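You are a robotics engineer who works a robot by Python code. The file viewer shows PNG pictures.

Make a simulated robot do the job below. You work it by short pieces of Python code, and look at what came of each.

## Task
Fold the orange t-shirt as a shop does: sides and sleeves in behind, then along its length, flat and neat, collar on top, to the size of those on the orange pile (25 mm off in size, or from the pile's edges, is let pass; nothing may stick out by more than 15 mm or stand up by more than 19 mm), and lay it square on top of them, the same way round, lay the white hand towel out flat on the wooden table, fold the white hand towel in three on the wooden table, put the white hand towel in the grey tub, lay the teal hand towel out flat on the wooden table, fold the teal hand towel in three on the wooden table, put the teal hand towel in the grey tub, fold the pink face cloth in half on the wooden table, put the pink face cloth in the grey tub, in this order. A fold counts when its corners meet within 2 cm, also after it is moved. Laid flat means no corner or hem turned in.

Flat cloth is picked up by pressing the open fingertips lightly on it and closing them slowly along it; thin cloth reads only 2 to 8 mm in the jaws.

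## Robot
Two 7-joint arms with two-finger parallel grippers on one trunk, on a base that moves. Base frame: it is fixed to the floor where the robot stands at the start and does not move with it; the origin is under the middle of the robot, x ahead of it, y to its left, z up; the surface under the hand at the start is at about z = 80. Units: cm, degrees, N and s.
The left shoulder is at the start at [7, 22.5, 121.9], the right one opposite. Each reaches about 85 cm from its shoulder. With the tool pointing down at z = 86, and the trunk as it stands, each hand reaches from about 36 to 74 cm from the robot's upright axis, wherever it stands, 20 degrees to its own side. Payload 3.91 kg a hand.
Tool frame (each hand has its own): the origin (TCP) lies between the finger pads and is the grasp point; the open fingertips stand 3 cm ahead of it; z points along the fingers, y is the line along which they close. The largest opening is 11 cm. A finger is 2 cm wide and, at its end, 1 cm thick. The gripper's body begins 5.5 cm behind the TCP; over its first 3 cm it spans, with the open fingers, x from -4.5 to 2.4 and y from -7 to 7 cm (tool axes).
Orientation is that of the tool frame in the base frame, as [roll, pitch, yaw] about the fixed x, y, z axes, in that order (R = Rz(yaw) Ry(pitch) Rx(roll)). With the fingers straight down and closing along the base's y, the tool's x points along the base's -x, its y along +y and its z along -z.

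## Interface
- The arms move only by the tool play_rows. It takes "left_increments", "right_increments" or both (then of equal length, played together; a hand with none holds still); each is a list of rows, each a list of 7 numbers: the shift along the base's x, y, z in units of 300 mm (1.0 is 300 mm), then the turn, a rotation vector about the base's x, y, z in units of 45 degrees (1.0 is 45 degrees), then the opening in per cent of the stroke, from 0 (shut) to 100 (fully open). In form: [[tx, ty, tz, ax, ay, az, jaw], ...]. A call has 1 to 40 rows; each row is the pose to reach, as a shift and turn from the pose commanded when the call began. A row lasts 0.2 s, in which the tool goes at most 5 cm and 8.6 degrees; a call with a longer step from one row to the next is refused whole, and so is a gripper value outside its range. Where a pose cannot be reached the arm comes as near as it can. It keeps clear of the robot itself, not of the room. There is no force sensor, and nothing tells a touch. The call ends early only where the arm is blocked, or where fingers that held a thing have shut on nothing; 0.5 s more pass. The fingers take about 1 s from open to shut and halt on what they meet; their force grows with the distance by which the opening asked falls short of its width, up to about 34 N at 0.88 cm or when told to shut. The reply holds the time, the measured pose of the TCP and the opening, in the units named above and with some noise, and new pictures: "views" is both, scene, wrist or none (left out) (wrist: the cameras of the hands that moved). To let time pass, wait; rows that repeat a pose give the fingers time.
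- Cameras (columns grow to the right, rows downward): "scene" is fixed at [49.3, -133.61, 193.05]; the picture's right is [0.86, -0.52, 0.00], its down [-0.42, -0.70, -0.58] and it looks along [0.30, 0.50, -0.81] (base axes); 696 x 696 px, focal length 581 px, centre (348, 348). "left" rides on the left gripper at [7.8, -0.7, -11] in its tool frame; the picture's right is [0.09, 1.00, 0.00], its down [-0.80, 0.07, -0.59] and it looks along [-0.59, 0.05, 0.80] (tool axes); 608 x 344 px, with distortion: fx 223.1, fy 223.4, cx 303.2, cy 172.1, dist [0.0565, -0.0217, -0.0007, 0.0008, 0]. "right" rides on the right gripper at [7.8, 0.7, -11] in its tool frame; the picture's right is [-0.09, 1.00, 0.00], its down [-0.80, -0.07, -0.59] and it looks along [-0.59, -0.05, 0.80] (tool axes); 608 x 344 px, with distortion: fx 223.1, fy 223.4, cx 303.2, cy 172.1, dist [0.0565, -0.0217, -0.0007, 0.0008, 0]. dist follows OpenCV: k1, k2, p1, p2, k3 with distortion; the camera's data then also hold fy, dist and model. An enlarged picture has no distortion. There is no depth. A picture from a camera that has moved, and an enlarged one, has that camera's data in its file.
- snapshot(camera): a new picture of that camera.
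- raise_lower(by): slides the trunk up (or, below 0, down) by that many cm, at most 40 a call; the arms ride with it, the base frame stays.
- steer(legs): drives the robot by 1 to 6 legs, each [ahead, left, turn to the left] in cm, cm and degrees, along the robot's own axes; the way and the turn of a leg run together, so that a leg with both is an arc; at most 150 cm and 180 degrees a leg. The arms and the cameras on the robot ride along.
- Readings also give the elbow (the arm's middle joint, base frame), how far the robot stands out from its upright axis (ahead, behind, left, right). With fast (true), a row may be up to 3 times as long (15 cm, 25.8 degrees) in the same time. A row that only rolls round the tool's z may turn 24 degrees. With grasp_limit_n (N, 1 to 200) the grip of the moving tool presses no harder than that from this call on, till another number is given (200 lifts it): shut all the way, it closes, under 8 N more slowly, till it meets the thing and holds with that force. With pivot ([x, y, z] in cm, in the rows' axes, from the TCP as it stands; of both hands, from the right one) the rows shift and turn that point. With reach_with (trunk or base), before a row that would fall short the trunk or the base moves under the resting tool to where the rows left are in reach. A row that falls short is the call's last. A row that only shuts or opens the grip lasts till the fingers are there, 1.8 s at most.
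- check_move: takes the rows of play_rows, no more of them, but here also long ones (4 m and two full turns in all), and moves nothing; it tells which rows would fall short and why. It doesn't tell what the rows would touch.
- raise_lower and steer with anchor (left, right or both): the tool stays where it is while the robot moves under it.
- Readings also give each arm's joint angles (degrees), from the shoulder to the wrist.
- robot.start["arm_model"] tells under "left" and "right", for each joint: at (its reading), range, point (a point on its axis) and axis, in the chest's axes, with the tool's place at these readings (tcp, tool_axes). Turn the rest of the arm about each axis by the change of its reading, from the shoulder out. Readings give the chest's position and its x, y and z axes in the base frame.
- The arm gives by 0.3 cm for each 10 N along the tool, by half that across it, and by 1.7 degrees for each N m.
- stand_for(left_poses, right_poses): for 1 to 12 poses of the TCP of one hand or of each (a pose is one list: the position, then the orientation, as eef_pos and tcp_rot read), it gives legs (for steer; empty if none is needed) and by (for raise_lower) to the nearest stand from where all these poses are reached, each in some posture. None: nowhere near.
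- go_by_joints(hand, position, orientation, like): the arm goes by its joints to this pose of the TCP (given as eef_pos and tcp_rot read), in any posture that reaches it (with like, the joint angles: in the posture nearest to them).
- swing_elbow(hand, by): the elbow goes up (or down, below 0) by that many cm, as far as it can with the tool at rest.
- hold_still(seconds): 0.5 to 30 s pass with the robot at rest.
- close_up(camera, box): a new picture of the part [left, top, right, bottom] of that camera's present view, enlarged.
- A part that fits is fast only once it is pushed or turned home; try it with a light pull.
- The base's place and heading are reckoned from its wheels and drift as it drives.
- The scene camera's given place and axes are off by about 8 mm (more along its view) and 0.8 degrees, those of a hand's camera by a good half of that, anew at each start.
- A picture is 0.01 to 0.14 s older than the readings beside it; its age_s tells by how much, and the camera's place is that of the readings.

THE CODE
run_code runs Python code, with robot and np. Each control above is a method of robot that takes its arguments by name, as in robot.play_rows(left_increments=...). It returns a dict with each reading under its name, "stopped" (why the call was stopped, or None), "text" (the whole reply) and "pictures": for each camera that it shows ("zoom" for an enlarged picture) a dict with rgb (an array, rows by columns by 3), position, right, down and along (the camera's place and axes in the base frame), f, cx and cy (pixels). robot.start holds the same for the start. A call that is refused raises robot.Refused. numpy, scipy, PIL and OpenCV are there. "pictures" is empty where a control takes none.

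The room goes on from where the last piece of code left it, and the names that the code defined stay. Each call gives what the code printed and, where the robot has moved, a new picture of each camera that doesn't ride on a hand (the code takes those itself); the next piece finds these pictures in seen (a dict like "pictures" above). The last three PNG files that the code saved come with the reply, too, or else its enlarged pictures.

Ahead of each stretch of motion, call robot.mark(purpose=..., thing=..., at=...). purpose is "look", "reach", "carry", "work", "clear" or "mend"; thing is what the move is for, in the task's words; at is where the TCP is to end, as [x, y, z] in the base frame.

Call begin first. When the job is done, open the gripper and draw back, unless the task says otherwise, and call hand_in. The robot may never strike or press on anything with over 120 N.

Request:
begin()

```text
The code runs in /workdir/runs/start0.
clock: 0.0
left_eef_pos: [37.56, -1.55, 127.02]
left_tcp_rot: [-180.0, 0.0, -180.0]
left_grip_width: 11.02
left_joint angles: [169.8, 3.8, -126.3, 97.5, -44.9, 75.1, -170.9]
left_elbow: [13.5, 22.9, 151.3]
right_eef_pos: [32.73, -36.92, 117.99]
right_tcp_rot: [180.0, 0.1, 180.0]
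right_grip_width: 11.02
right_joint angles: [16.3, 139.8, 2.5, 123.6, -76.0, 51.2, 123.9]
right_elbow: [2.5, -41.8, 144.5]
trunk travel left (down, up): [-71.4, 22.6]
robot x, y, heading: [0.06, 0.26, 0.0]
stands out: [42.0, 26.0, 29.0, 50.0]
chest position: [0.29, -0.19, 121.88]
chest axes: [[1.0, 0.0, -0.0024], [0.0, 1.0, 0.0016], [0.0024, -0.0016, 1.0]]
at 0 s; pictures: scene
```

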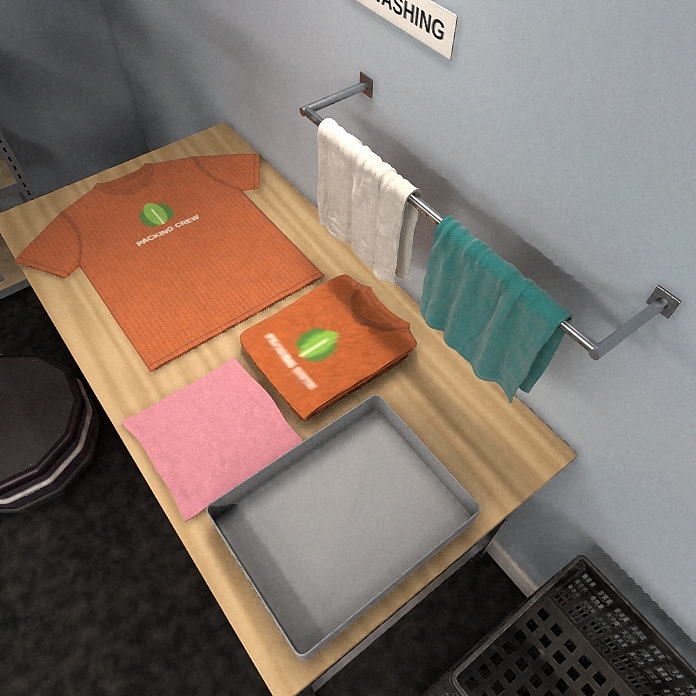

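```python
import json
for k,v in robot.start.items():
    if k not in('pictures','text'): print(k, str(v)[:1500])
print({k:(v if k!='rgb' else v.shape) for k,v in robot.start['pictures']['scene'].items()})
from PIL import Image
import os
print(os.getcwd())
L=robot.snapshot(camera='left'); R=robot.snapshot(camera='right')
for n,r in (('left',L),('right',R)):
    p=r['pictures'][n]
    print({k:(v if k!='rgb' else v.shape) for k,v in p.items()})
    Image.fromarray(p['rgb']).save(n+'.png')
```

```text
stopped None
clock 0.0
left_eef_pos [37.56, -1.55, 127.02]
left_tcp_rot [-180.0, 0.0, -180.0]
left_grip_width 11.02
left_joint angles [169.8, 3.8, -126.3, 97.5, -44.9, 75.1, -170.9]
left_elbow [13.5, 22.9, 151.3]
right_eef_pos [32.73, -36.92, 117.99]
right_tcp_rot [180.0, 0.1, 180.0]
right_grip_width 11.02
right_joint angles [16.3, 139.8, 2.5, 123.6, -76.0, 51.2, 123.9]
right_elbow [2.5, -41.8, 144.5]
trunk travel left (down, up) [-71.4, 22.6]
robot x, y, heading [0.06, 0.26, 0.0]
stands out [42.0, 26.0, 29.0, 50.0]
chest position [0.29, -0.19, 121.88]
chest axes [[1.0, 0.0, -0.0024], [0.0, 1.0, 0.0016], [0.0024, -0.0016, 1.0]]
arm_model {'left': {'at': [169.83, 3.76, -126.34, 97.51, -44.88, 75.1, -170.87], 'range': [[-66.0, 170.0], [-23.0, 147.0], [-147.0, 147.0], [2.0, 144.0], [-84.0, 84.0], [-115.0, 115.0], [-172.0, 172.0]], 'point': [[6.71, 15.69, 0.01], [6.71, 22.69, 0.0], [8.28, 23.3, 8.84], [13.11, 23.1, 29.37], [29.71, 0.06, 26.24], [36.88, -1.1, 24.34], [36.9, -1.11, 18.84]], 'axis': [[0.0, -1.0, 0.0016], [-0.9847, 0.0003, 0.1743], [-0.1739, -0.0671, -0.9825], [0.7864, 0.591, -0.1796], [-0.2499, 0.0385, -0.9675], [0.1587, 0.9873, -0.0017], [-0.0041, 0.0024, 1.0]], 'slides': [False, False, False, False, False, False, False], 'tcp': [36.96, -1.14, 5.34], 'tool_axes':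 [[-1.0, -0.0001, -0.0041], [-0.0001, 1.0, -0.0024], [0.0041, -0.0024, -1.0]]}, 'right': {'at': [16.32, 139.81, 2.53, 123.59, -76.01, 51.2, 123.91], 'range': [[-66.0, 170.0], [-23.0, 147.0], [-147.0, 147.0], [2.0, 144.0], [-84.0, 84.0], [-115.0, 115.0], [-172.0, 172.0]], 'point': [[6.71, -15.31, 0.06], [6.71, -22.31, 0.07], [4.76, -28.1, 6.67], [2.12, -41.56, 22.7], [28.78, -31.63, 20.06], [32.07, -36.49, 15.4], [32.1, -36.51, 9.9]], 'axis': [[0.0, -1.0, 0.0016], [-0.959, -0.0004, -0.2833], [-0.2164, -0.6442, 0.7336], [-0.2249, 0.7641, 0.6046], [0.3453, -0.5177, 0.7828], [0.8298, 0.5581, 0.0031], [0.0056, -0.0028, -1.0]], 'slides': [False, False, False, False, False, False, False], 'tcp': [32.17, -36.55, -3.6], 'tool_axes': [[-1.0, -0.0003, -0.0056], [-0.0003, 1.0, -0.0028], [0.0056, -0.0028, -1.0]]}}
{'position': array([  49.3 , -133.61,  193.05]), 'right': array([ 0.8571, -0.5151,  0.    ]), 'down': array([-0.4197, -0.6984, -0.5798]), 'along': array([ 0.2987,  0.4969, -0.8148]), 'f': 581.3, 'cx': 348.0, 'cy': 348.0, 'age_s': 0.05, 'rgb': (696, 696, 3)}
/workdir/runs/start0
{'position': array([ 29.77,  -2.21, 138.02]), 'right': array([-8.850e-02,  9.961e-01,  9.000e-04]), 'down': array([0.8011, 0.0706, 0.5943]), 'along': array([ 0.5918,  0.0534, -0.8043]), 'f': 223.1, 'cx': 303.2, 'cy': 172.1, 'fy': 223.4, 'dist': array([ 0.0565, -0.0217, -0.0007,  0.0008,  0.    ]), 'model': 'radial', 'age_s': 0.026, 'rgb': (344, 608, 3)}
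{'position': array([ 25.03, -36.32, 128.89]), 'right': array([8.730e-02, 9.961e-01, 7.000e-04]), 'down': array([ 0.8004, -0.0706,  0.5953]), 'along': array([ 0.593 , -0.0514, -0.8035]), 'f': 223.1, 'cx': 303.2, 'cy': 172.1, 'fy': 223.4, 'dist': array([ 0.0565, -0.0217, -0.0007,  0.0008,  0.    ]), 'model': 'radial', 'age_s': 0.037, 'rgb': (344, 608, 3)}
at 0 s; pictures: left.png, right.png
```

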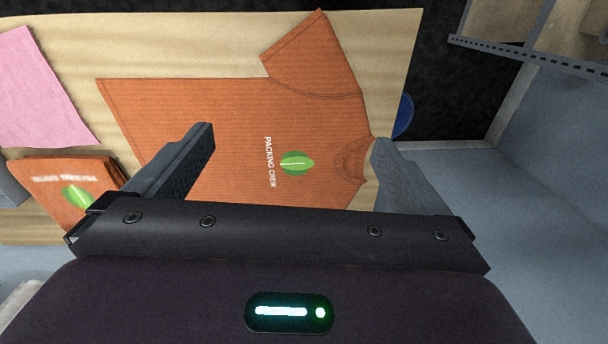

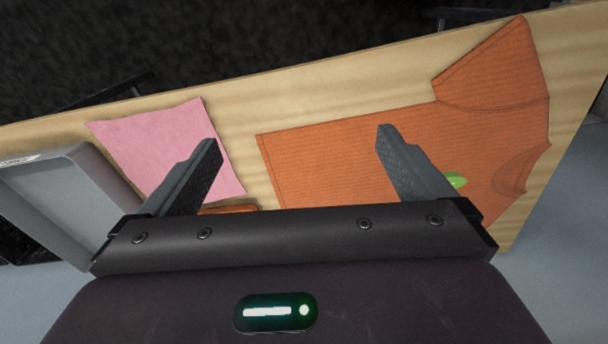

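```python
import cv2
from PIL import Image, ImageDraw
from scipy.spatial.transform import Rotation as Rot
def proj(p,P):
    P=np.asarray(P,float); d=P-p['position']
    x=d@p['right']; y=d@p['down']; z=d@p['along']
    z=np.where(z<1e-3,1e-3,z)
    x=x/z;y=y/z
    if 'dist' in p and p['dist'] is not None:
        k1,k2,p1,p2,k3=p['dist']; r2=np.minimum(x*x+y*y,4.0)
        g=1+k1*r2+k2*r2*r2+k3*r2**3
        x,y=x*g+2*p1*x*y+p2*(r2+2*x*x), y*g+p1*(r2+2*y*y)+2*p2*x*y
    return np.stack([p['cx']+p['f']*x,p['cy']+p.get('fy',p['f'])*y],-1)
def ray(p,uv):
    x=(uv[0]-p['cx'])/p['f']; y=(uv[1]-p['cy'])/p.get('fy',p['f'])
    if 'dist' in p and p['dist'] is not None:
        K=np.eye(3); x,y=cv2.undistortPointsIter(np.array([[[x,y]]],float),K,np.array(p['dist']),None,None,(3,50,1e-9))[0,0]
    d=x*p['right']+y*p['down']+p['along']; return d/np.linalg.norm(d)
def back(p,uv,z=80):
    d=ray(p,uv); return p['position']+d*(z-p['position'][2])/d[2]
def tri(obs):
    A=np.zeros((3,3));b=np.zeros(3)
    for p,uv in obs:
        d=ray(p,uv);M=np.eye(3)-np.outer(d,d);A+=M;b+=M@p['position']
    X=np.linalg.solve(A,b)
    return X,[round(float(np.linalg.norm(np.cross(X-p['position'],ray(p,uv)))),2) for p,uv in obs]
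def top(p,x0,x1,y0,y1,z=80,s=6,grid=10,name=None,marks=()):
    # picture: up = +x, left = +y
    xs=x1-(np.arange(int((x1-x0)*s))+.5)/s; ys=y1-(np.arange(int((y1-y0)*s))+.5)/s
    X,Y=np.meshgrid(xs,ys,indexing='ij')
    uv=proj(p,np.stack([X,Y,np.full_like(X,z)],-1)).astype(np.float32)
    im=cv2.remap(p['rgb'],uv[...,0]-0.0,uv[...,1]-0.0,cv2.INTER_CUBIC)
    I=Image.fromarray(im);D=ImageDraw.Draw(I,'RGBA')
    if grid:
        for x in np.arange(np.ceil(x0/grid)*grid,x1,grid):
            D.line([(0,(x1-x)*s),(I.size[0],(x1-x)*s)],fill=(0,255,255,70));D.text((1,(x1-x)*s),'%g'%x,fill=(255,255,0,255))
        for y in np.arange(np.ceil(y0/grid)*grid,y1,grid):
            D.line([((y1-y)*s,0),((y1-y)*s,I.size[1])],fill=(0,255,255,70));D.text(((y1-y)*s+1,1),'%g'%y,fill=(255,255,0,255))
    for m in marks:
        u,v=(y1-m[1])*s,(x1-m[0])*s; D.ellipse([u-3,v-3,u+3,v+3],outline=(0,0,255,255))
    if name: I.save(name)
    return I
S0=robot.start['pictures']['scene']; L0=L['pictures']['left']; R0=R['pictures']['right']
top(S0,10,110,-110,70,name='a.png')
top(L0,10,110,-110,70,name='b.png')
top(R0,10,110,-110,70,name='c.png')
```

```text
at 0 s; pictures: a.png, b.png, c.png
```

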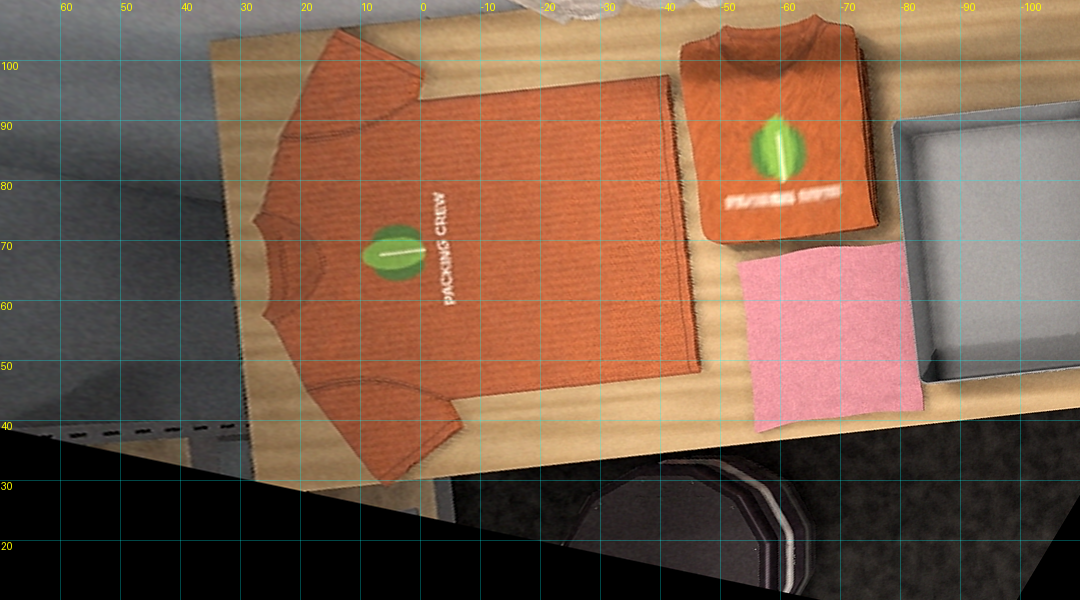

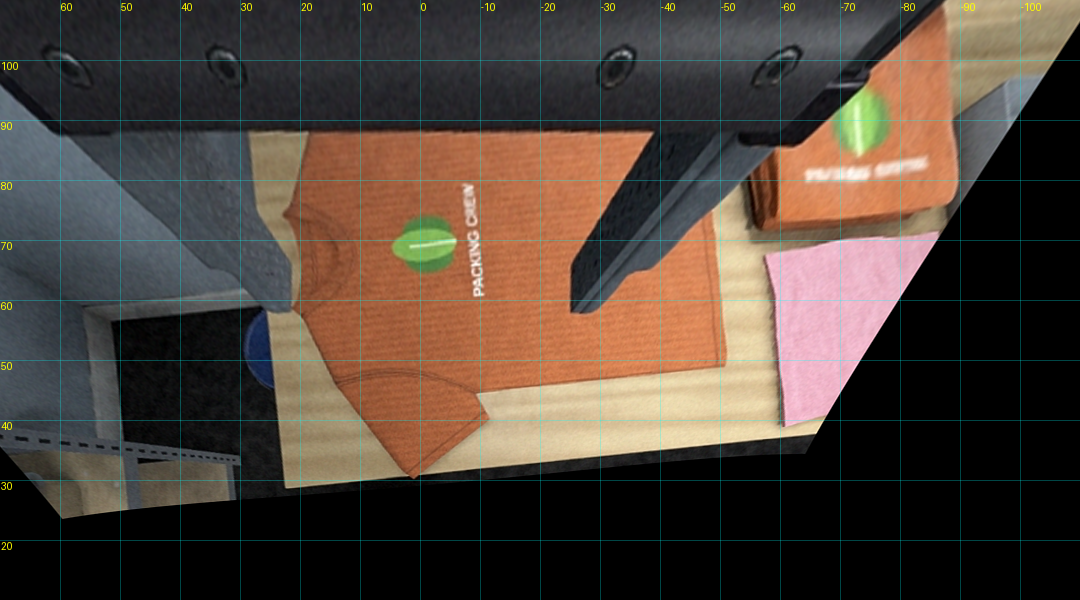

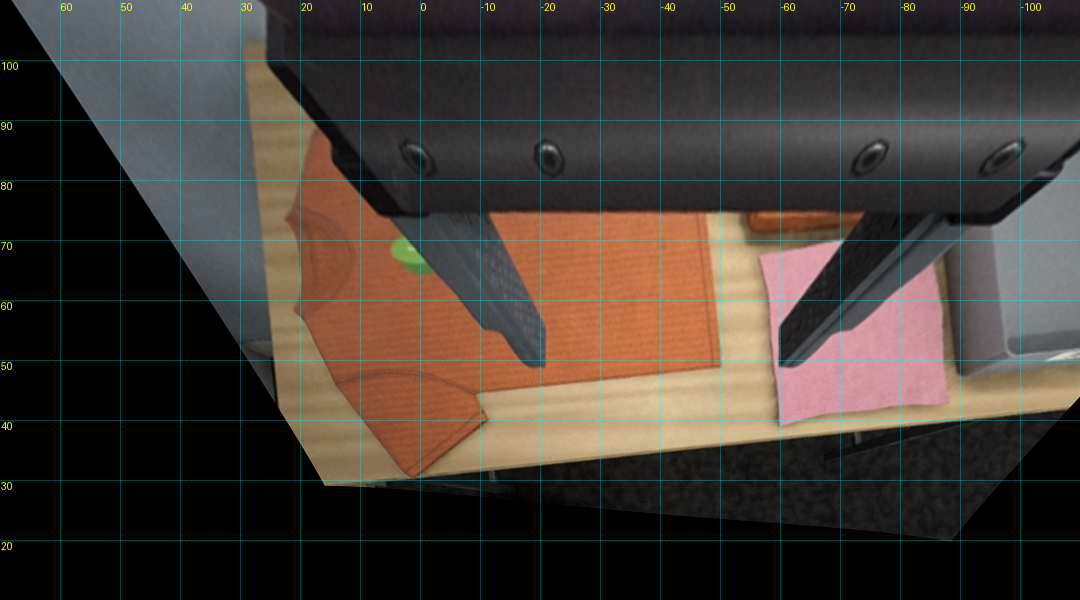

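```python
Z={}
for n,b in (('pile',[225,255,435,435]),('tow',[290,80,620,410]),('shirt',[0,100,340,400])):
    r=robot.close_up(camera='scene',box=b); Z[n]=r['pictures']['zoom']; Image.fromarray(Z[n]['rgb']).save(n+'.png')
    print({k:(v if k!='rgb' else v.shape) for k,v in Z[n].items()})
```

```text
{'position': array([  49.3 , -133.61,  193.05]), 'right': array([ 0.8571, -0.5151,  0.    ]), 'down': array([-0.4197, -0.6984, -0.5798]), 'along': array([ 0.2987,  0.4969, -0.8148]), 'f': 1926.7, 'cx': 407.7, 'cy': 357.9, 'age_s': 0.05, 'rgb': (696, 696, 3)}
{'position': array([  49.3 , -133.61,  193.05]), 'right': array([ 0.8571, -0.5151,  0.    ]), 'down': array([-0.4197, -0.6984, -0.5798]), 'along': array([ 0.2987,  0.4969, -0.8148]), 'f': 1226.1, 'cx': 122.3, 'cy': 565.2, 'age_s': 0.05, 'rgb': (696, 696, 3)}
{'position': array([  49.3 , -133.61,  193.05]), 'right': array([ 0.8571, -0.5151,  0.    ]), 'down': array([-0.4197, -0.6984, -0.5798]), 'along': array([ 0.2987,  0.4969, -0.8148]), 'f': 1190.0, 'cx': 712.4, 'cy': 548.6, 'age_s': 0.05, 'rgb': (696, 696, 3)}
at 0 s; pictures: pile.png, tow.png, shirt.png
```

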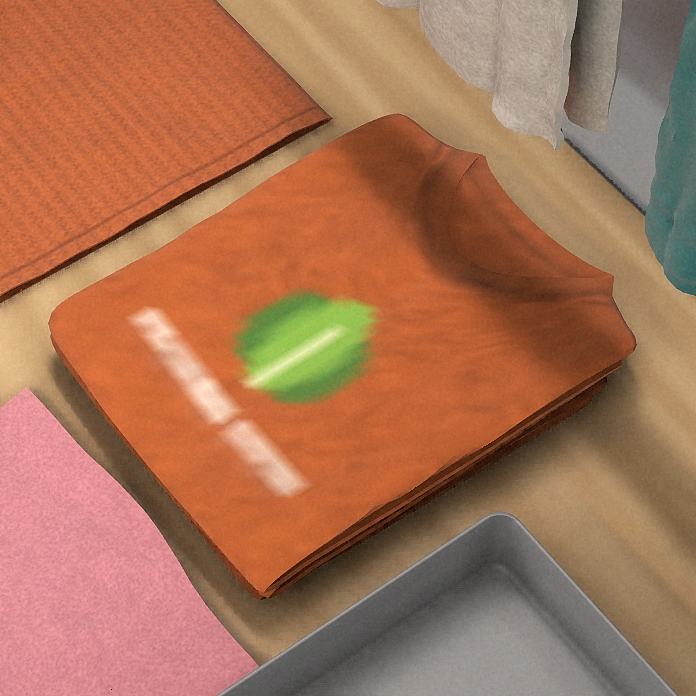

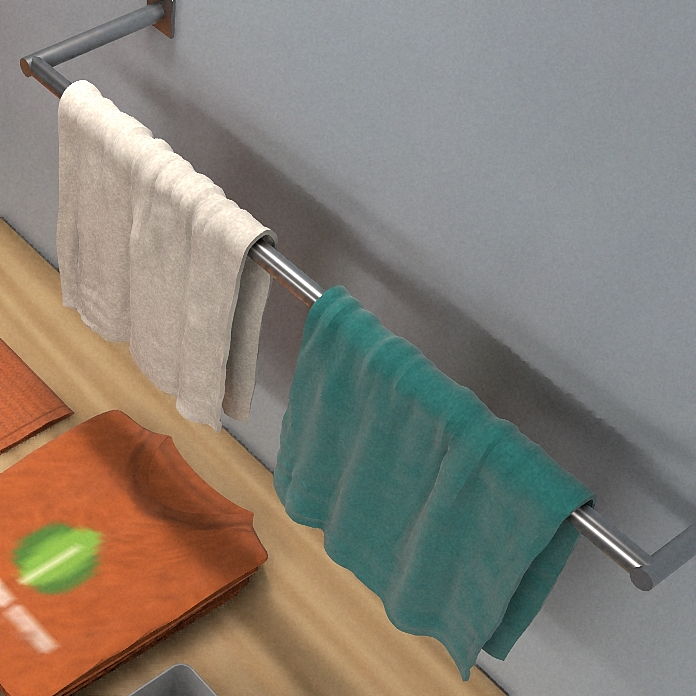

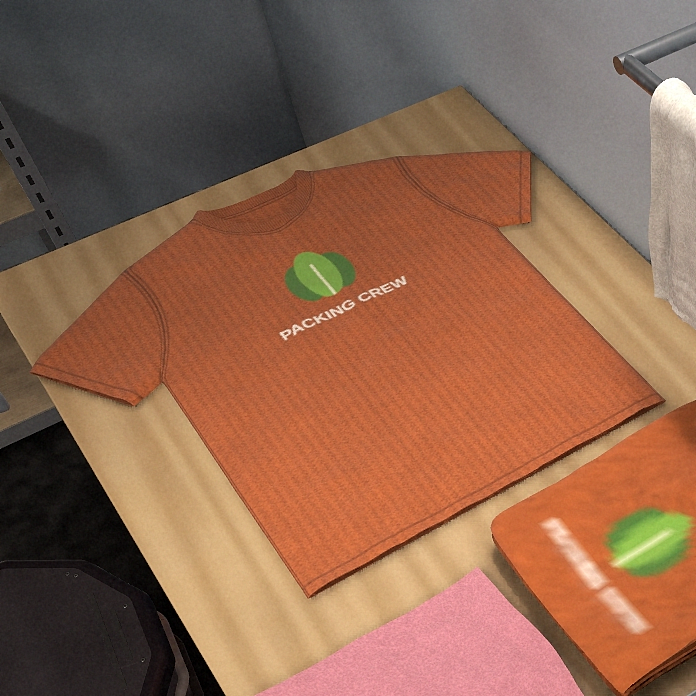

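```python
for n,c,b in (('l1','left',[0,0,200,260]),('base','scene',[0,330,200,530]),('under','scene',[280,440,600,696])):
    r=robot.close_up(camera=c,box=b); Z[n]=r['pictures']['zoom']; Image.fromarray(Z[n]['rgb']).save(n+'.png')
    print({k:(v if k!='rgb' else v.shape) for k,v in Z[n].items()})
```

```text
{'position': array([ 29.77,  -2.21, 138.02]), 'right': array([-8.850e-02,  9.961e-01,  9.000e-04]), 'down': array([0.8011, 0.0706, 0.5943]), 'along': array([ 0.5918,  0.0534, -0.8043]), 'f': 300.9, 'cx': 410.5, 'cy': 228.9, 'age_s': 0.026, 'rgb': (346, 608, 3)}
{'position': array([  49.3 , -133.61,  193.05]), 'right': array([ 0.8571, -0.5151,  0.    ]), 'down': array([-0.4197, -0.6984, -0.5798]), 'along': array([ 0.2987,  0.4969, -0.8148]), 'f': 2023.0, 'cx': 1211.0, 'cy': 62.6, 'age_s': 0.05, 'rgb': (696, 696, 3)}
{'position': array([  49.3 , -133.61,  193.05]), 'right': array([ 0.8571, -0.5151,  0.    ]), 'down': array([-0.4197, -0.6984, -0.5798]), 'along': array([ 0.2987,  0.4969, -0.8148]), 'f': 1264.4, 'cx': 147.9, 'cy': -60.9, 'age_s': 0.05, 'rgb': (696, 696, 3)}
at 0 s; pictures: l1.png, base.png, under.png
```

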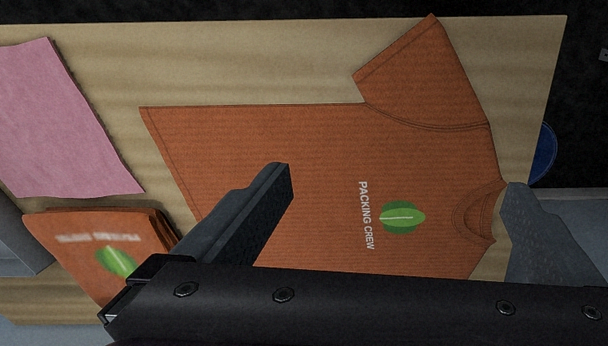

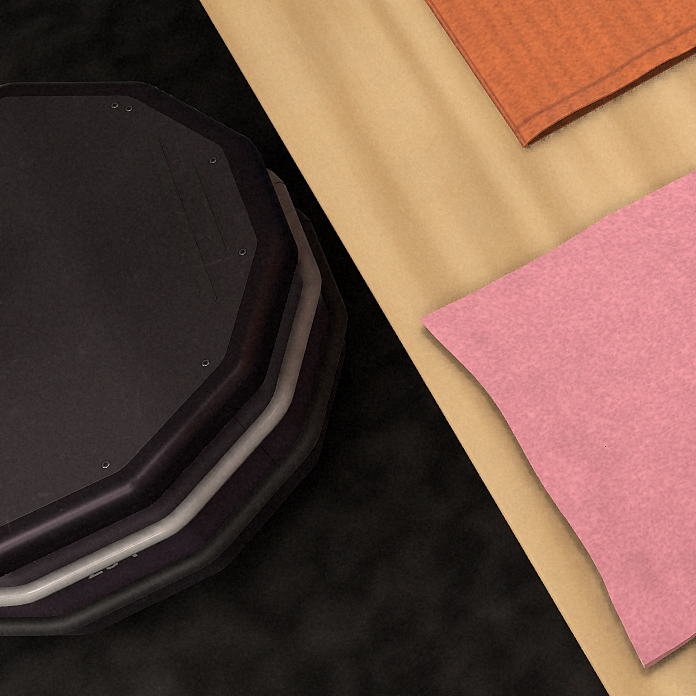

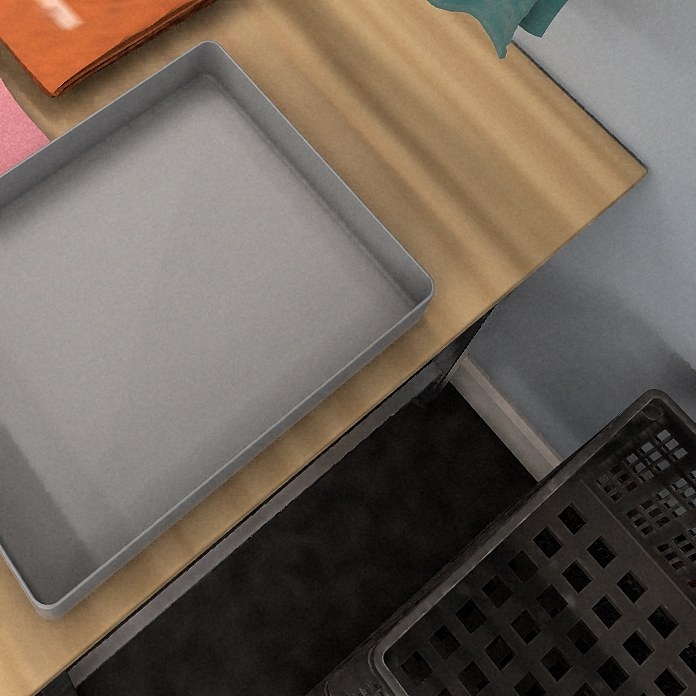

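```python
def gam(im,g=0.5): return (255*(im/255.)**g).astype(np.uint8)
for n,c,b in (('r1','right',[0,30,260,180]),('r2','right',[348,0,608,150]),('l2','left',[340,0,608,170])):
    r=robot.close_up(camera=c,box=b); Z[n]=r['pictures']['zoom']; Image.fromarray(gam(Z[n]['rgb'])).resize((1216,int(Z[n]['rgb'].shape[0]*1216/Z[n]['rgb'].shape[1])),Image.BICUBIC).save(n+'.png')
    print({k:(v if k!='rgb' else v.shape) for k,v in Z[n].items()})
```

```text
{'position': array([ 25.03, -36.32, 128.89]), 'right': array([8.730e-02, 9.961e-01, 7.000e-04]), 'down': array([ 0.8004, -0.0706,  0.5953]), 'along': array([ 0.593 , -0.0514, -0.8035]), 'f': 525.0, 'cx': 704.1, 'cy': 326.9, 'age_s': 0.037, 'rgb': (346, 608, 3)}
{'position': array([ 25.03, -36.32, 128.89]), 'right': array([8.730e-02, 9.961e-01, 7.000e-04]), 'down': array([ 0.8004, -0.0706,  0.5953]), 'along': array([ 0.593 , -0.0514, -0.8035]), 'f': 521.3, 'cx': -97.3, 'cy': 394.7, 'age_s': 0.037, 'rgb': (346, 608, 3)}
{'position': array([ 29.77,  -2.21, 138.02]), 'right': array([-8.850e-02,  9.961e-01,  9.000e-04]), 'down': array([0.8011, 0.0706, 0.5943]), 'along': array([ 0.5918,  0.0534, -0.8043]), 'f': 461.1, 'cx': -21.4, 'cy': 349.2, 'age_s': 0.026, 'rgb': (346, 608, 3)}
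at 0 s; pictures: r1.png, r2.png, l2.png
```

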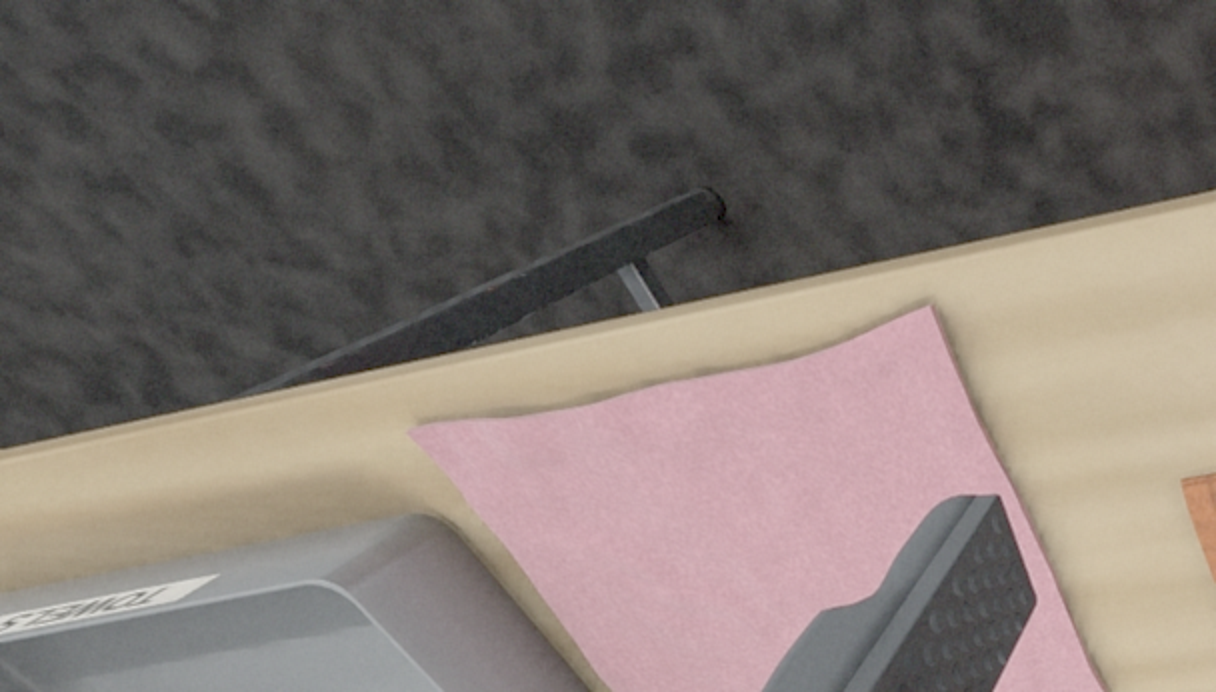

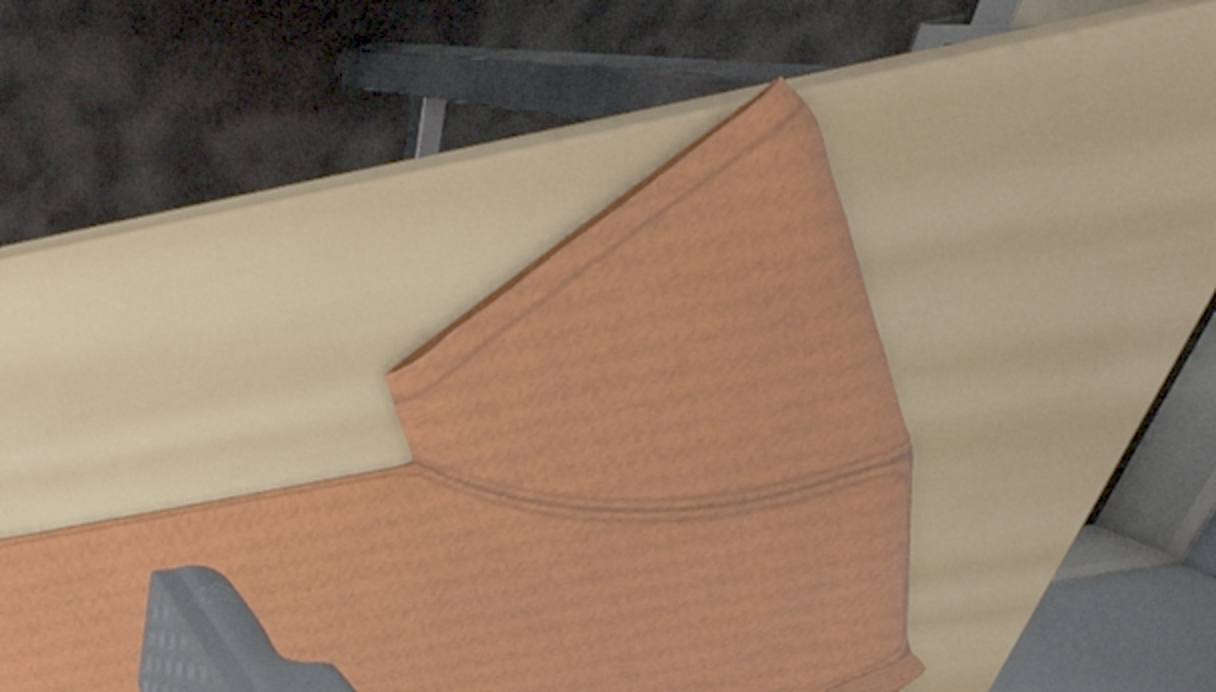

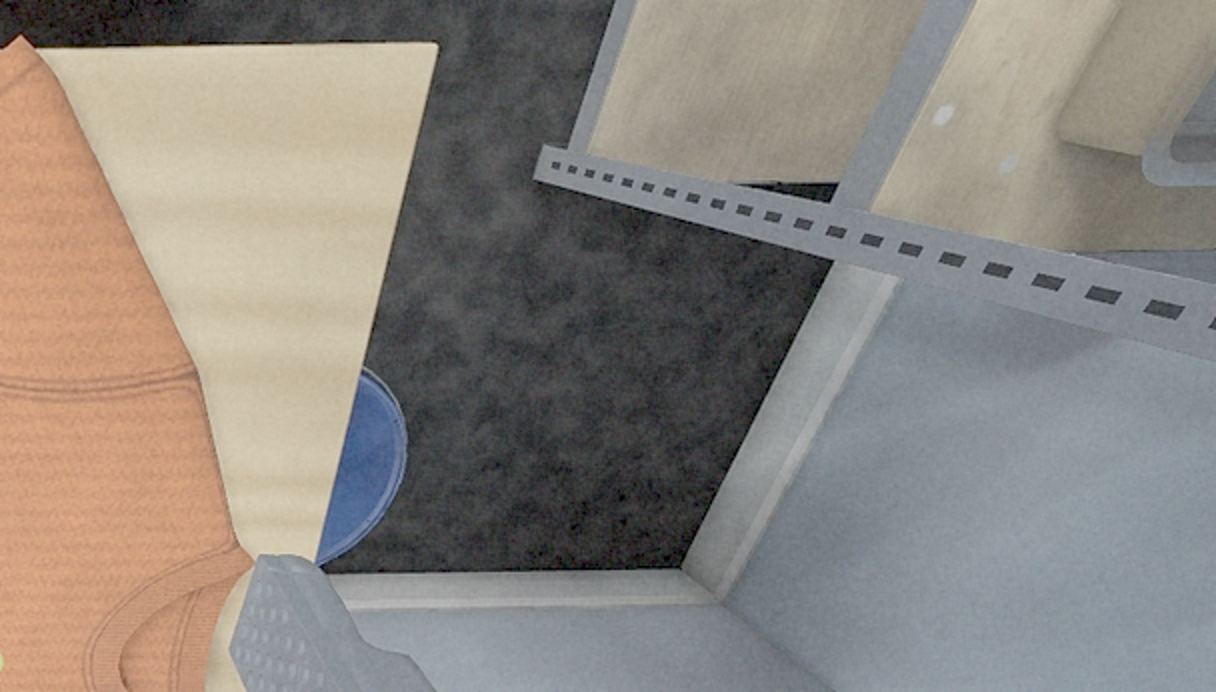

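```python
def zoom(cam,box):
    return robot.close_up(camera=cam,box=[int(b) for b in box])['pictures']['zoom']
def patch(p,c,h=4,s=25,z=80):
    return np.array(top(p,c[0]-h,c[0]+h,c[1]-h,c[1]+h,z=z,s=s,grid=0))
def zoom_at(cam,pic,P,half=40):
    u,v=proj(pic,P); H,W=pic['rgb'].shape[:2]
    hw=half; hh=half*H/W
    u=np.clip(u,hw,W-hw); v=np.clip(v,hh,H-hh)
    return zoom(cam,[u-hw,v-hh,u+hw,v+hh])
pts={'sleevetip':(30.3,1.2),'sleevelow':(40.3,-11.4),'armpit':(44.4,-9.4),'hem':(49.2,-50.5),'collarN':(58.8,21.3),'collarF':(74.2,22.6),'pinkNL':(39,-60.3),'pinkFL':(67.5,-57),'pinkNR':(42.7,-88),'tableNL':(28.8,22.5),'tableFL':(103,29.5)}
rows=[];ZP={}
for cam,pic,off in (('scene',S0,(-0.8,4.6)),('left',L0,(0,0)),('right',R0,(0,0))):
    row=[]
    for n,c in pts.items():
        cc=(c[0]+off[0],c[1]+off[1])
        z=zoom_at(cam,pic,[cc[0],cc[1],80],58 if cam=='scene' else 51); ZP[cam,n]=(z,cc)
        im=patch(z,cc,h=3,s=30).copy()
        for k in range(0,181,30):
            im[:, min(k,179)]=(0.7*im[:, min(k,179)]+0.3*np.array([0,255,255])).astype(np.uint8); im[min(k,179)]=(0.7*im[min(k,179)]+0.3*np.array([0,255,255])).astype(np.uint8)
        row.append(im)
    rows.append(row)
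Image.fromarray(np.vstack([np.hstack(r[:6]) for r in rows])).save('a.png')
Image.fromarray(np.vstack([np.hstack(r[6:]) for r in rows])).save('b.png')
top(S0,-40,50,-50,50,z=28,s=6,name='c.png')
```

```text
Traceback (most recent call last):
  File "code6", line 20, in <module>
    im[:, min(k,179)]=(0.7*im[:, min(k,179)]+0.3*np.array([0,255,255])).astype(np.uint8); im[min(k,179)]=(0.7*im[min(k,179)]+0.3*np.array([0,255,255])).astype(np.uint8)
                                                                                                              ~~^^^^^^^^^^^^
IndexError: index 179 is out of bounds for axis 0 with size 179
at 0 s; pictures: 022_zoom.png, 023_zoom.png, 024_zoom.png
```

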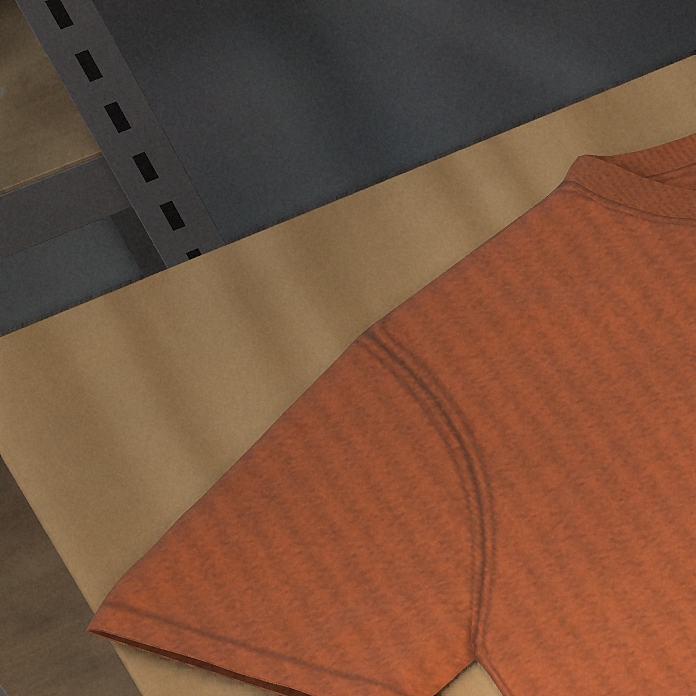

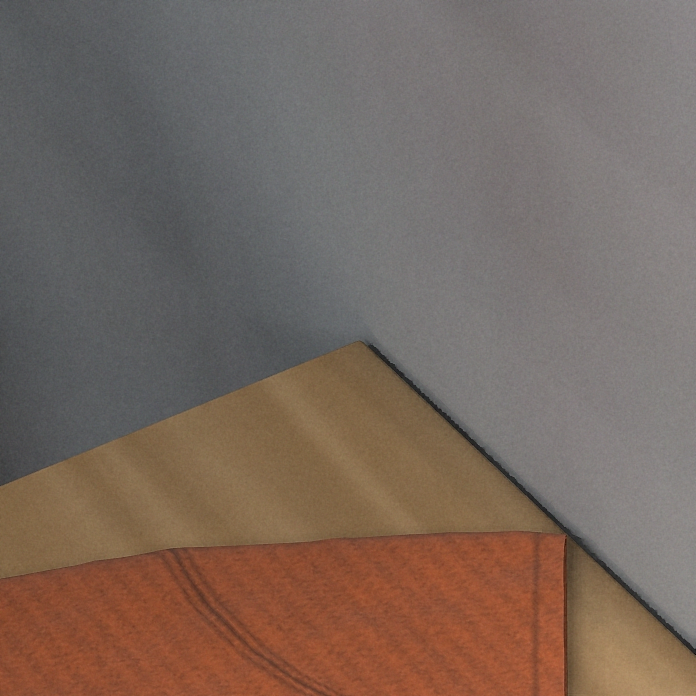

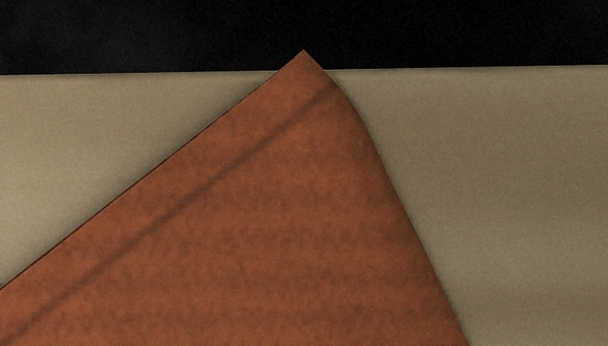

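```python
def rect(p,x0,x1,y0,y1,z=80,s=6):
    xs=x1-(np.arange(int(round((x1-x0)*s)))+.5)/s; ys=y1-(np.arange(int(round((y1-y0)*s)))+.5)/s
    X,Y=np.meshgrid(xs,ys,indexing='ij')
    uv=proj(p,np.stack([X,Y,np.full_like(X,z)],-1)).astype(np.float32)
    return cv2.remap(p['rgb'],uv[...,0]-0.5,uv[...,1]-0.5,cv2.INTER_CUBIC)
def patch(p,c,h=4,s=25,z=80): return rect(p,c[0]-h,c[0]+h,c[1]-h,c[1]+h,z,s)
rows=[];ZP={}
for cam,pic,off in (('scene',S0,(-0.8,4.6)),('left',L0,(0,0)),('right',R0,(0,0))):
    row=[]
    for n,c in pts.items():
        cc=(c[0]+off[0],c[1]+off[1])
        z=zoom_at(cam,pic,[cc[0],cc[1],80],58 if cam=='scene' else 51); ZP[cam,n]=(z,cc)
        im=gam(patch(z,cc,h=3,s=30),0.7).copy()
        for k in range(0,181,30):
            im[:, min(k,179)]=(0.7*im[:, min(k,179)]+0.3*np.array([0,255,255])).astype(np.uint8); im[min(k,179)]=(0.7*im[min(k,179)]+0.3*np.array([0,255,255])).astype(np.uint8)
        row.append(im)
    rows.append(row)
Image.fromarray(np.vstack([np.hstack(r[:6]) for r in rows])).save('a.png')
Image.fromarray(np.vstack([np.hstack(r[6:]) for r in rows])).save('b.png')
top(S0,-40,50,-50,50,z=28,s=6,name='c.png')
```

```text
at 0 s; pictures: a.png, b.png, c.png
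```

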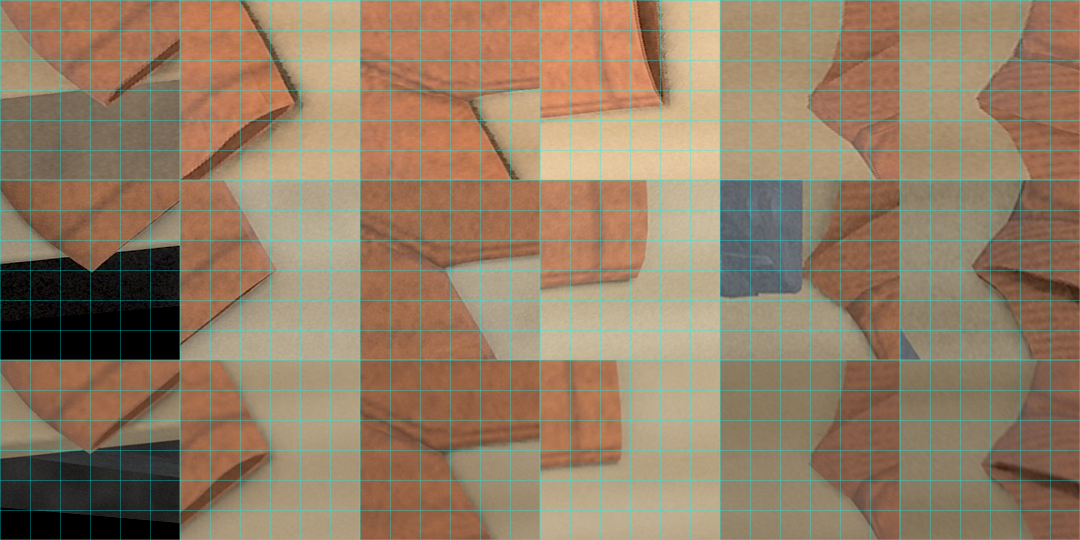

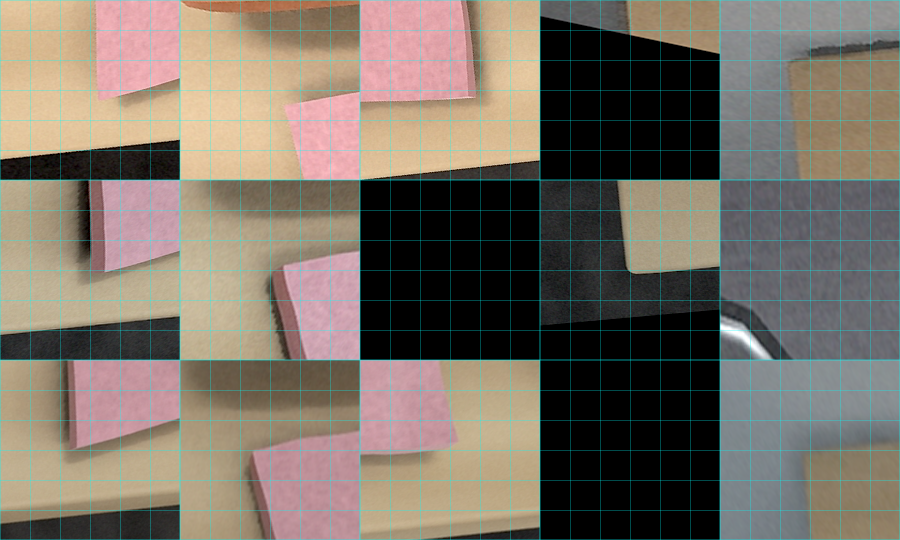

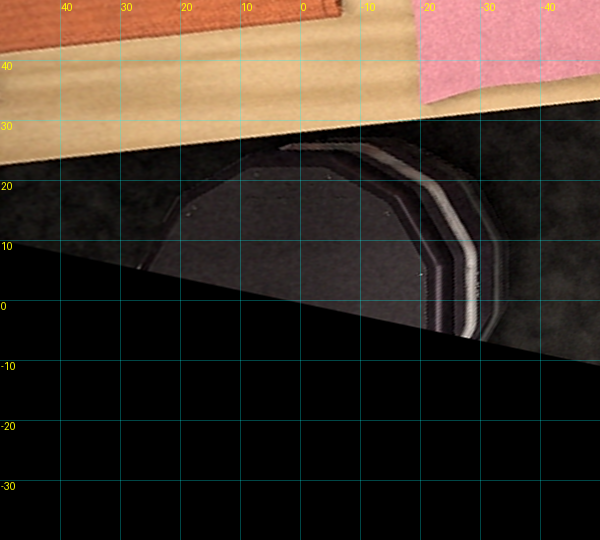

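```python
from scipy.optimize import least_squares
picks={'sleevetip':((107,105),(92,92),(90,93),0.2),'sleevelow':((114,102),(94,90),(89,95),0.3),'armpit':((111,98),(84,88),(84,92),0.3),
'hem':((123,104),(98,99),(80,102),0.3),'collarN':((88,104),(84,93),(92,104),0.4),'collarF':((77,100),(73,87),(82,104),0.4),
'pinkNL':((98,100),(105,91),(77,87),0.7),'pinkFL':((104,106),(103,87),(74,91),0.7),'pinkNR':((109,97),None,(97,81),0.7),'tableFL':((68,60),None,(86,90),0.0)}
def strip(p): return {k:v for k,v in p.items() if k!='rgb'}
OBS=[];PH={}
for n,t in picks.items():
    PH[n]=t[3]
    for cam,uv in zip(('scene','left','right'),t[:3]):
        if uv is None: continue
        z,cc=ZP[cam,n]
        P=np.array([cc[0]+(90-uv[1])/30,cc[1]+(90-uv[0])/30,80])
        OBS.append((cam,n,strip(z),proj(z,P)))
def corr(p,c):
    q=dict(p); M=np.stack([p['right'],p['down'],p['along']],1)
    M2=M@Rot.from_rotvec(np.radians(c[3:6])).as_matrix()
    q['position']=p['position']+M@c[:3]; q['right'],q['down'],q['along']=M2.T
    return q
def BA(OBS,PH,zprior=(80,1.0),verbose=True):
    names=sorted({o[1] for o in OBS}); ci={'scene':0,'left':1,'right':2}
    X0=[]
    for n in names:
        o=[o for o in OBS if o[1]==n]
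        X0+=list(back(o[-1][2],o[-1][3],80) if PH.get(n) is not None else tri([(a[2],a[3]) for a in o])[0])
    x0=np.r_[np.zeros(18),80,X0]
    def res(x):
        r=[]
        for cam,n,p,uv in OBS:
            q=corr(p,x[6*ci[cam]:6*ci[cam]+6]); X=x[19+3*names.index(n):22+3*names.index(n)]
            r+=list((proj(q,X)-uv)/p['f']*np.linalg.norm(X-q['position'])/0.1)
        for i,n in enumerate(names):
            if PH.get(n) is not None: r.append((x[21+3*i]-x[18]-PH[n])/(0.2 if PH[n]>0 else 0.03))
        r+=list(x[:6]/np.array([.8,.8,1.5,.8,.8,.8])); r+=list(x[6:12]/np.array([.3,.3,.4,.4,.4,.4])); r+=list(x[12:18]/np.array([.3,.3,.4,.4,.4,.4]))
        r.append((x[18]-zprior[0])/zprior[1])
        return np.array(r)
    s=least_squares(res,x0,loss='soft_l1',f_scale=2); x=s.x
    C={k:x[6*i:6*i+6] for k,i in ci.items()}; PT={n:x[19+3*i:22+3*i] for i,n in enumerate(names)}
    if verbose:
        sd=np.sqrt(np.diag(np.linalg.inv(s.jac.T@s.jac)))
        for k in C: print(k,C[k].round(2))
        print('ztable',x[18].round(2),'+-',sd[18].round(2),'rms',np.sqrt(np.mean(s.fun[:2*len(OBS)]**2)).round(2))
        for i,n in enumerate(names): print(n,PT[n].round(2),sd[19+3*i:22+3*i].round(2))
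    return C,x[18],PT
CAL,ZT,PT=BA(OBS,PH)
```

```text
scene [ 0.47  0.1  -0.18 -0.48  0.34 -0.01]
left [-0.08 -0.09  0.19  0.1   0.2   0.13]
right [ 0.12  0.01 -0.19 -0.01  0.23  0.26]
ztable 80.52 +- 0.45 rms 0.27
armpit [44.16 -8.97 80.66] [0.34 0.29 0.45]
collarF [73.43 22.85 80.84] [0.53 0.49 0.46]
collarN [58.15 21.27 80.81] [0.45 0.47 0.47]
hem [ 48.46 -49.63  80.73] [0.34 0.33 0.45]
pinkFL [ 66.46 -55.7   81.15] [0.42 0.39 0.45]
pinkNL [ 38.62 -58.83  81.35] [0.33 0.36 0.45]
pinkNR [ 42.3  -86.27  81.35] [0.39 0.52 0.46]
sleevelow [ 39.99 -11.2   80.8 ] [0.32 0.28 0.45]
sleevetip [30.13  1.25 80.83] [0.33 0.32 0.46]
tableFL [103.1   30.05  80.52] [0.73 0.61 0.45]
at 0 s; pictures: none, as the robot has not moved
```

```python
def C(p,cam): return corr(p,CAL[cam])
def gridimg(im,x0,x1,y0,y1,s,grid=5,marks=(),lines=()):
    I=Image.fromarray(im);D=ImageDraw.Draw(I,'RGBA')
    if grid:
        for x in np.arange(np.ceil(x0/grid)*grid,x1,grid):
            D.line([(0,(x1-x)*s),(I.size[0],(x1-x)*s)],fill=(0,255,255,60));D.text((1,(x1-x)*s),'%g'%x,fill=(255,255,0,255))
        for y in np.arange(np.ceil(y0/grid)*grid,y1,grid):
            D.line([((y1-y)*s,0),((y1-y)*s,I.size[1])],fill=(0,255,255,60));D.text(((y1-y)*s+1,1),'%g'%y,fill=(255,255,0,255))
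    for m in marks:
        u,v=(y1-m[1])*s,(x1-m[0])*s; D.ellipse([u-3,v-3,u+3,v+3],outline=(0,0,255,255))
    for l in lines:
        D.line([((y1-m[1])*s,(x1-m[0])*s) for m in l],fill=(0,0,255,200))
    return I
zl=zoom('left',[0,140,160,230]); zs=zoom('scene',[232,260,432,460])
Image.fromarray(gam(zl['rgb'],0.7)).resize((1216,692),Image.BICUBIC).save('a.png')
ims=[]
for z in (84,86,88):
    a=rect(C(zl,'left'),65,105,-85,-45,z=z,s=10); b=rect(C(zs,'scene'),65,105,-85,-45,z=z,s=10)
    ims.append(np.vstack([np.array(gridimg(gam(a,.7),65,105,-85,-45,10)),np.array(gridimg(b,65,105,-85,-45,10))]))
Image.fromarray(np.hstack(ims)).save('b.png')
S1=C(S0,'scene')
gridimg(rect(S1,20,125,-135,35,z=ZT,s=7),20,125,-135,35,7,grid=10).save('c.png')
```

```text
at 0 s; pictures: a.png, b.png, c.png
```

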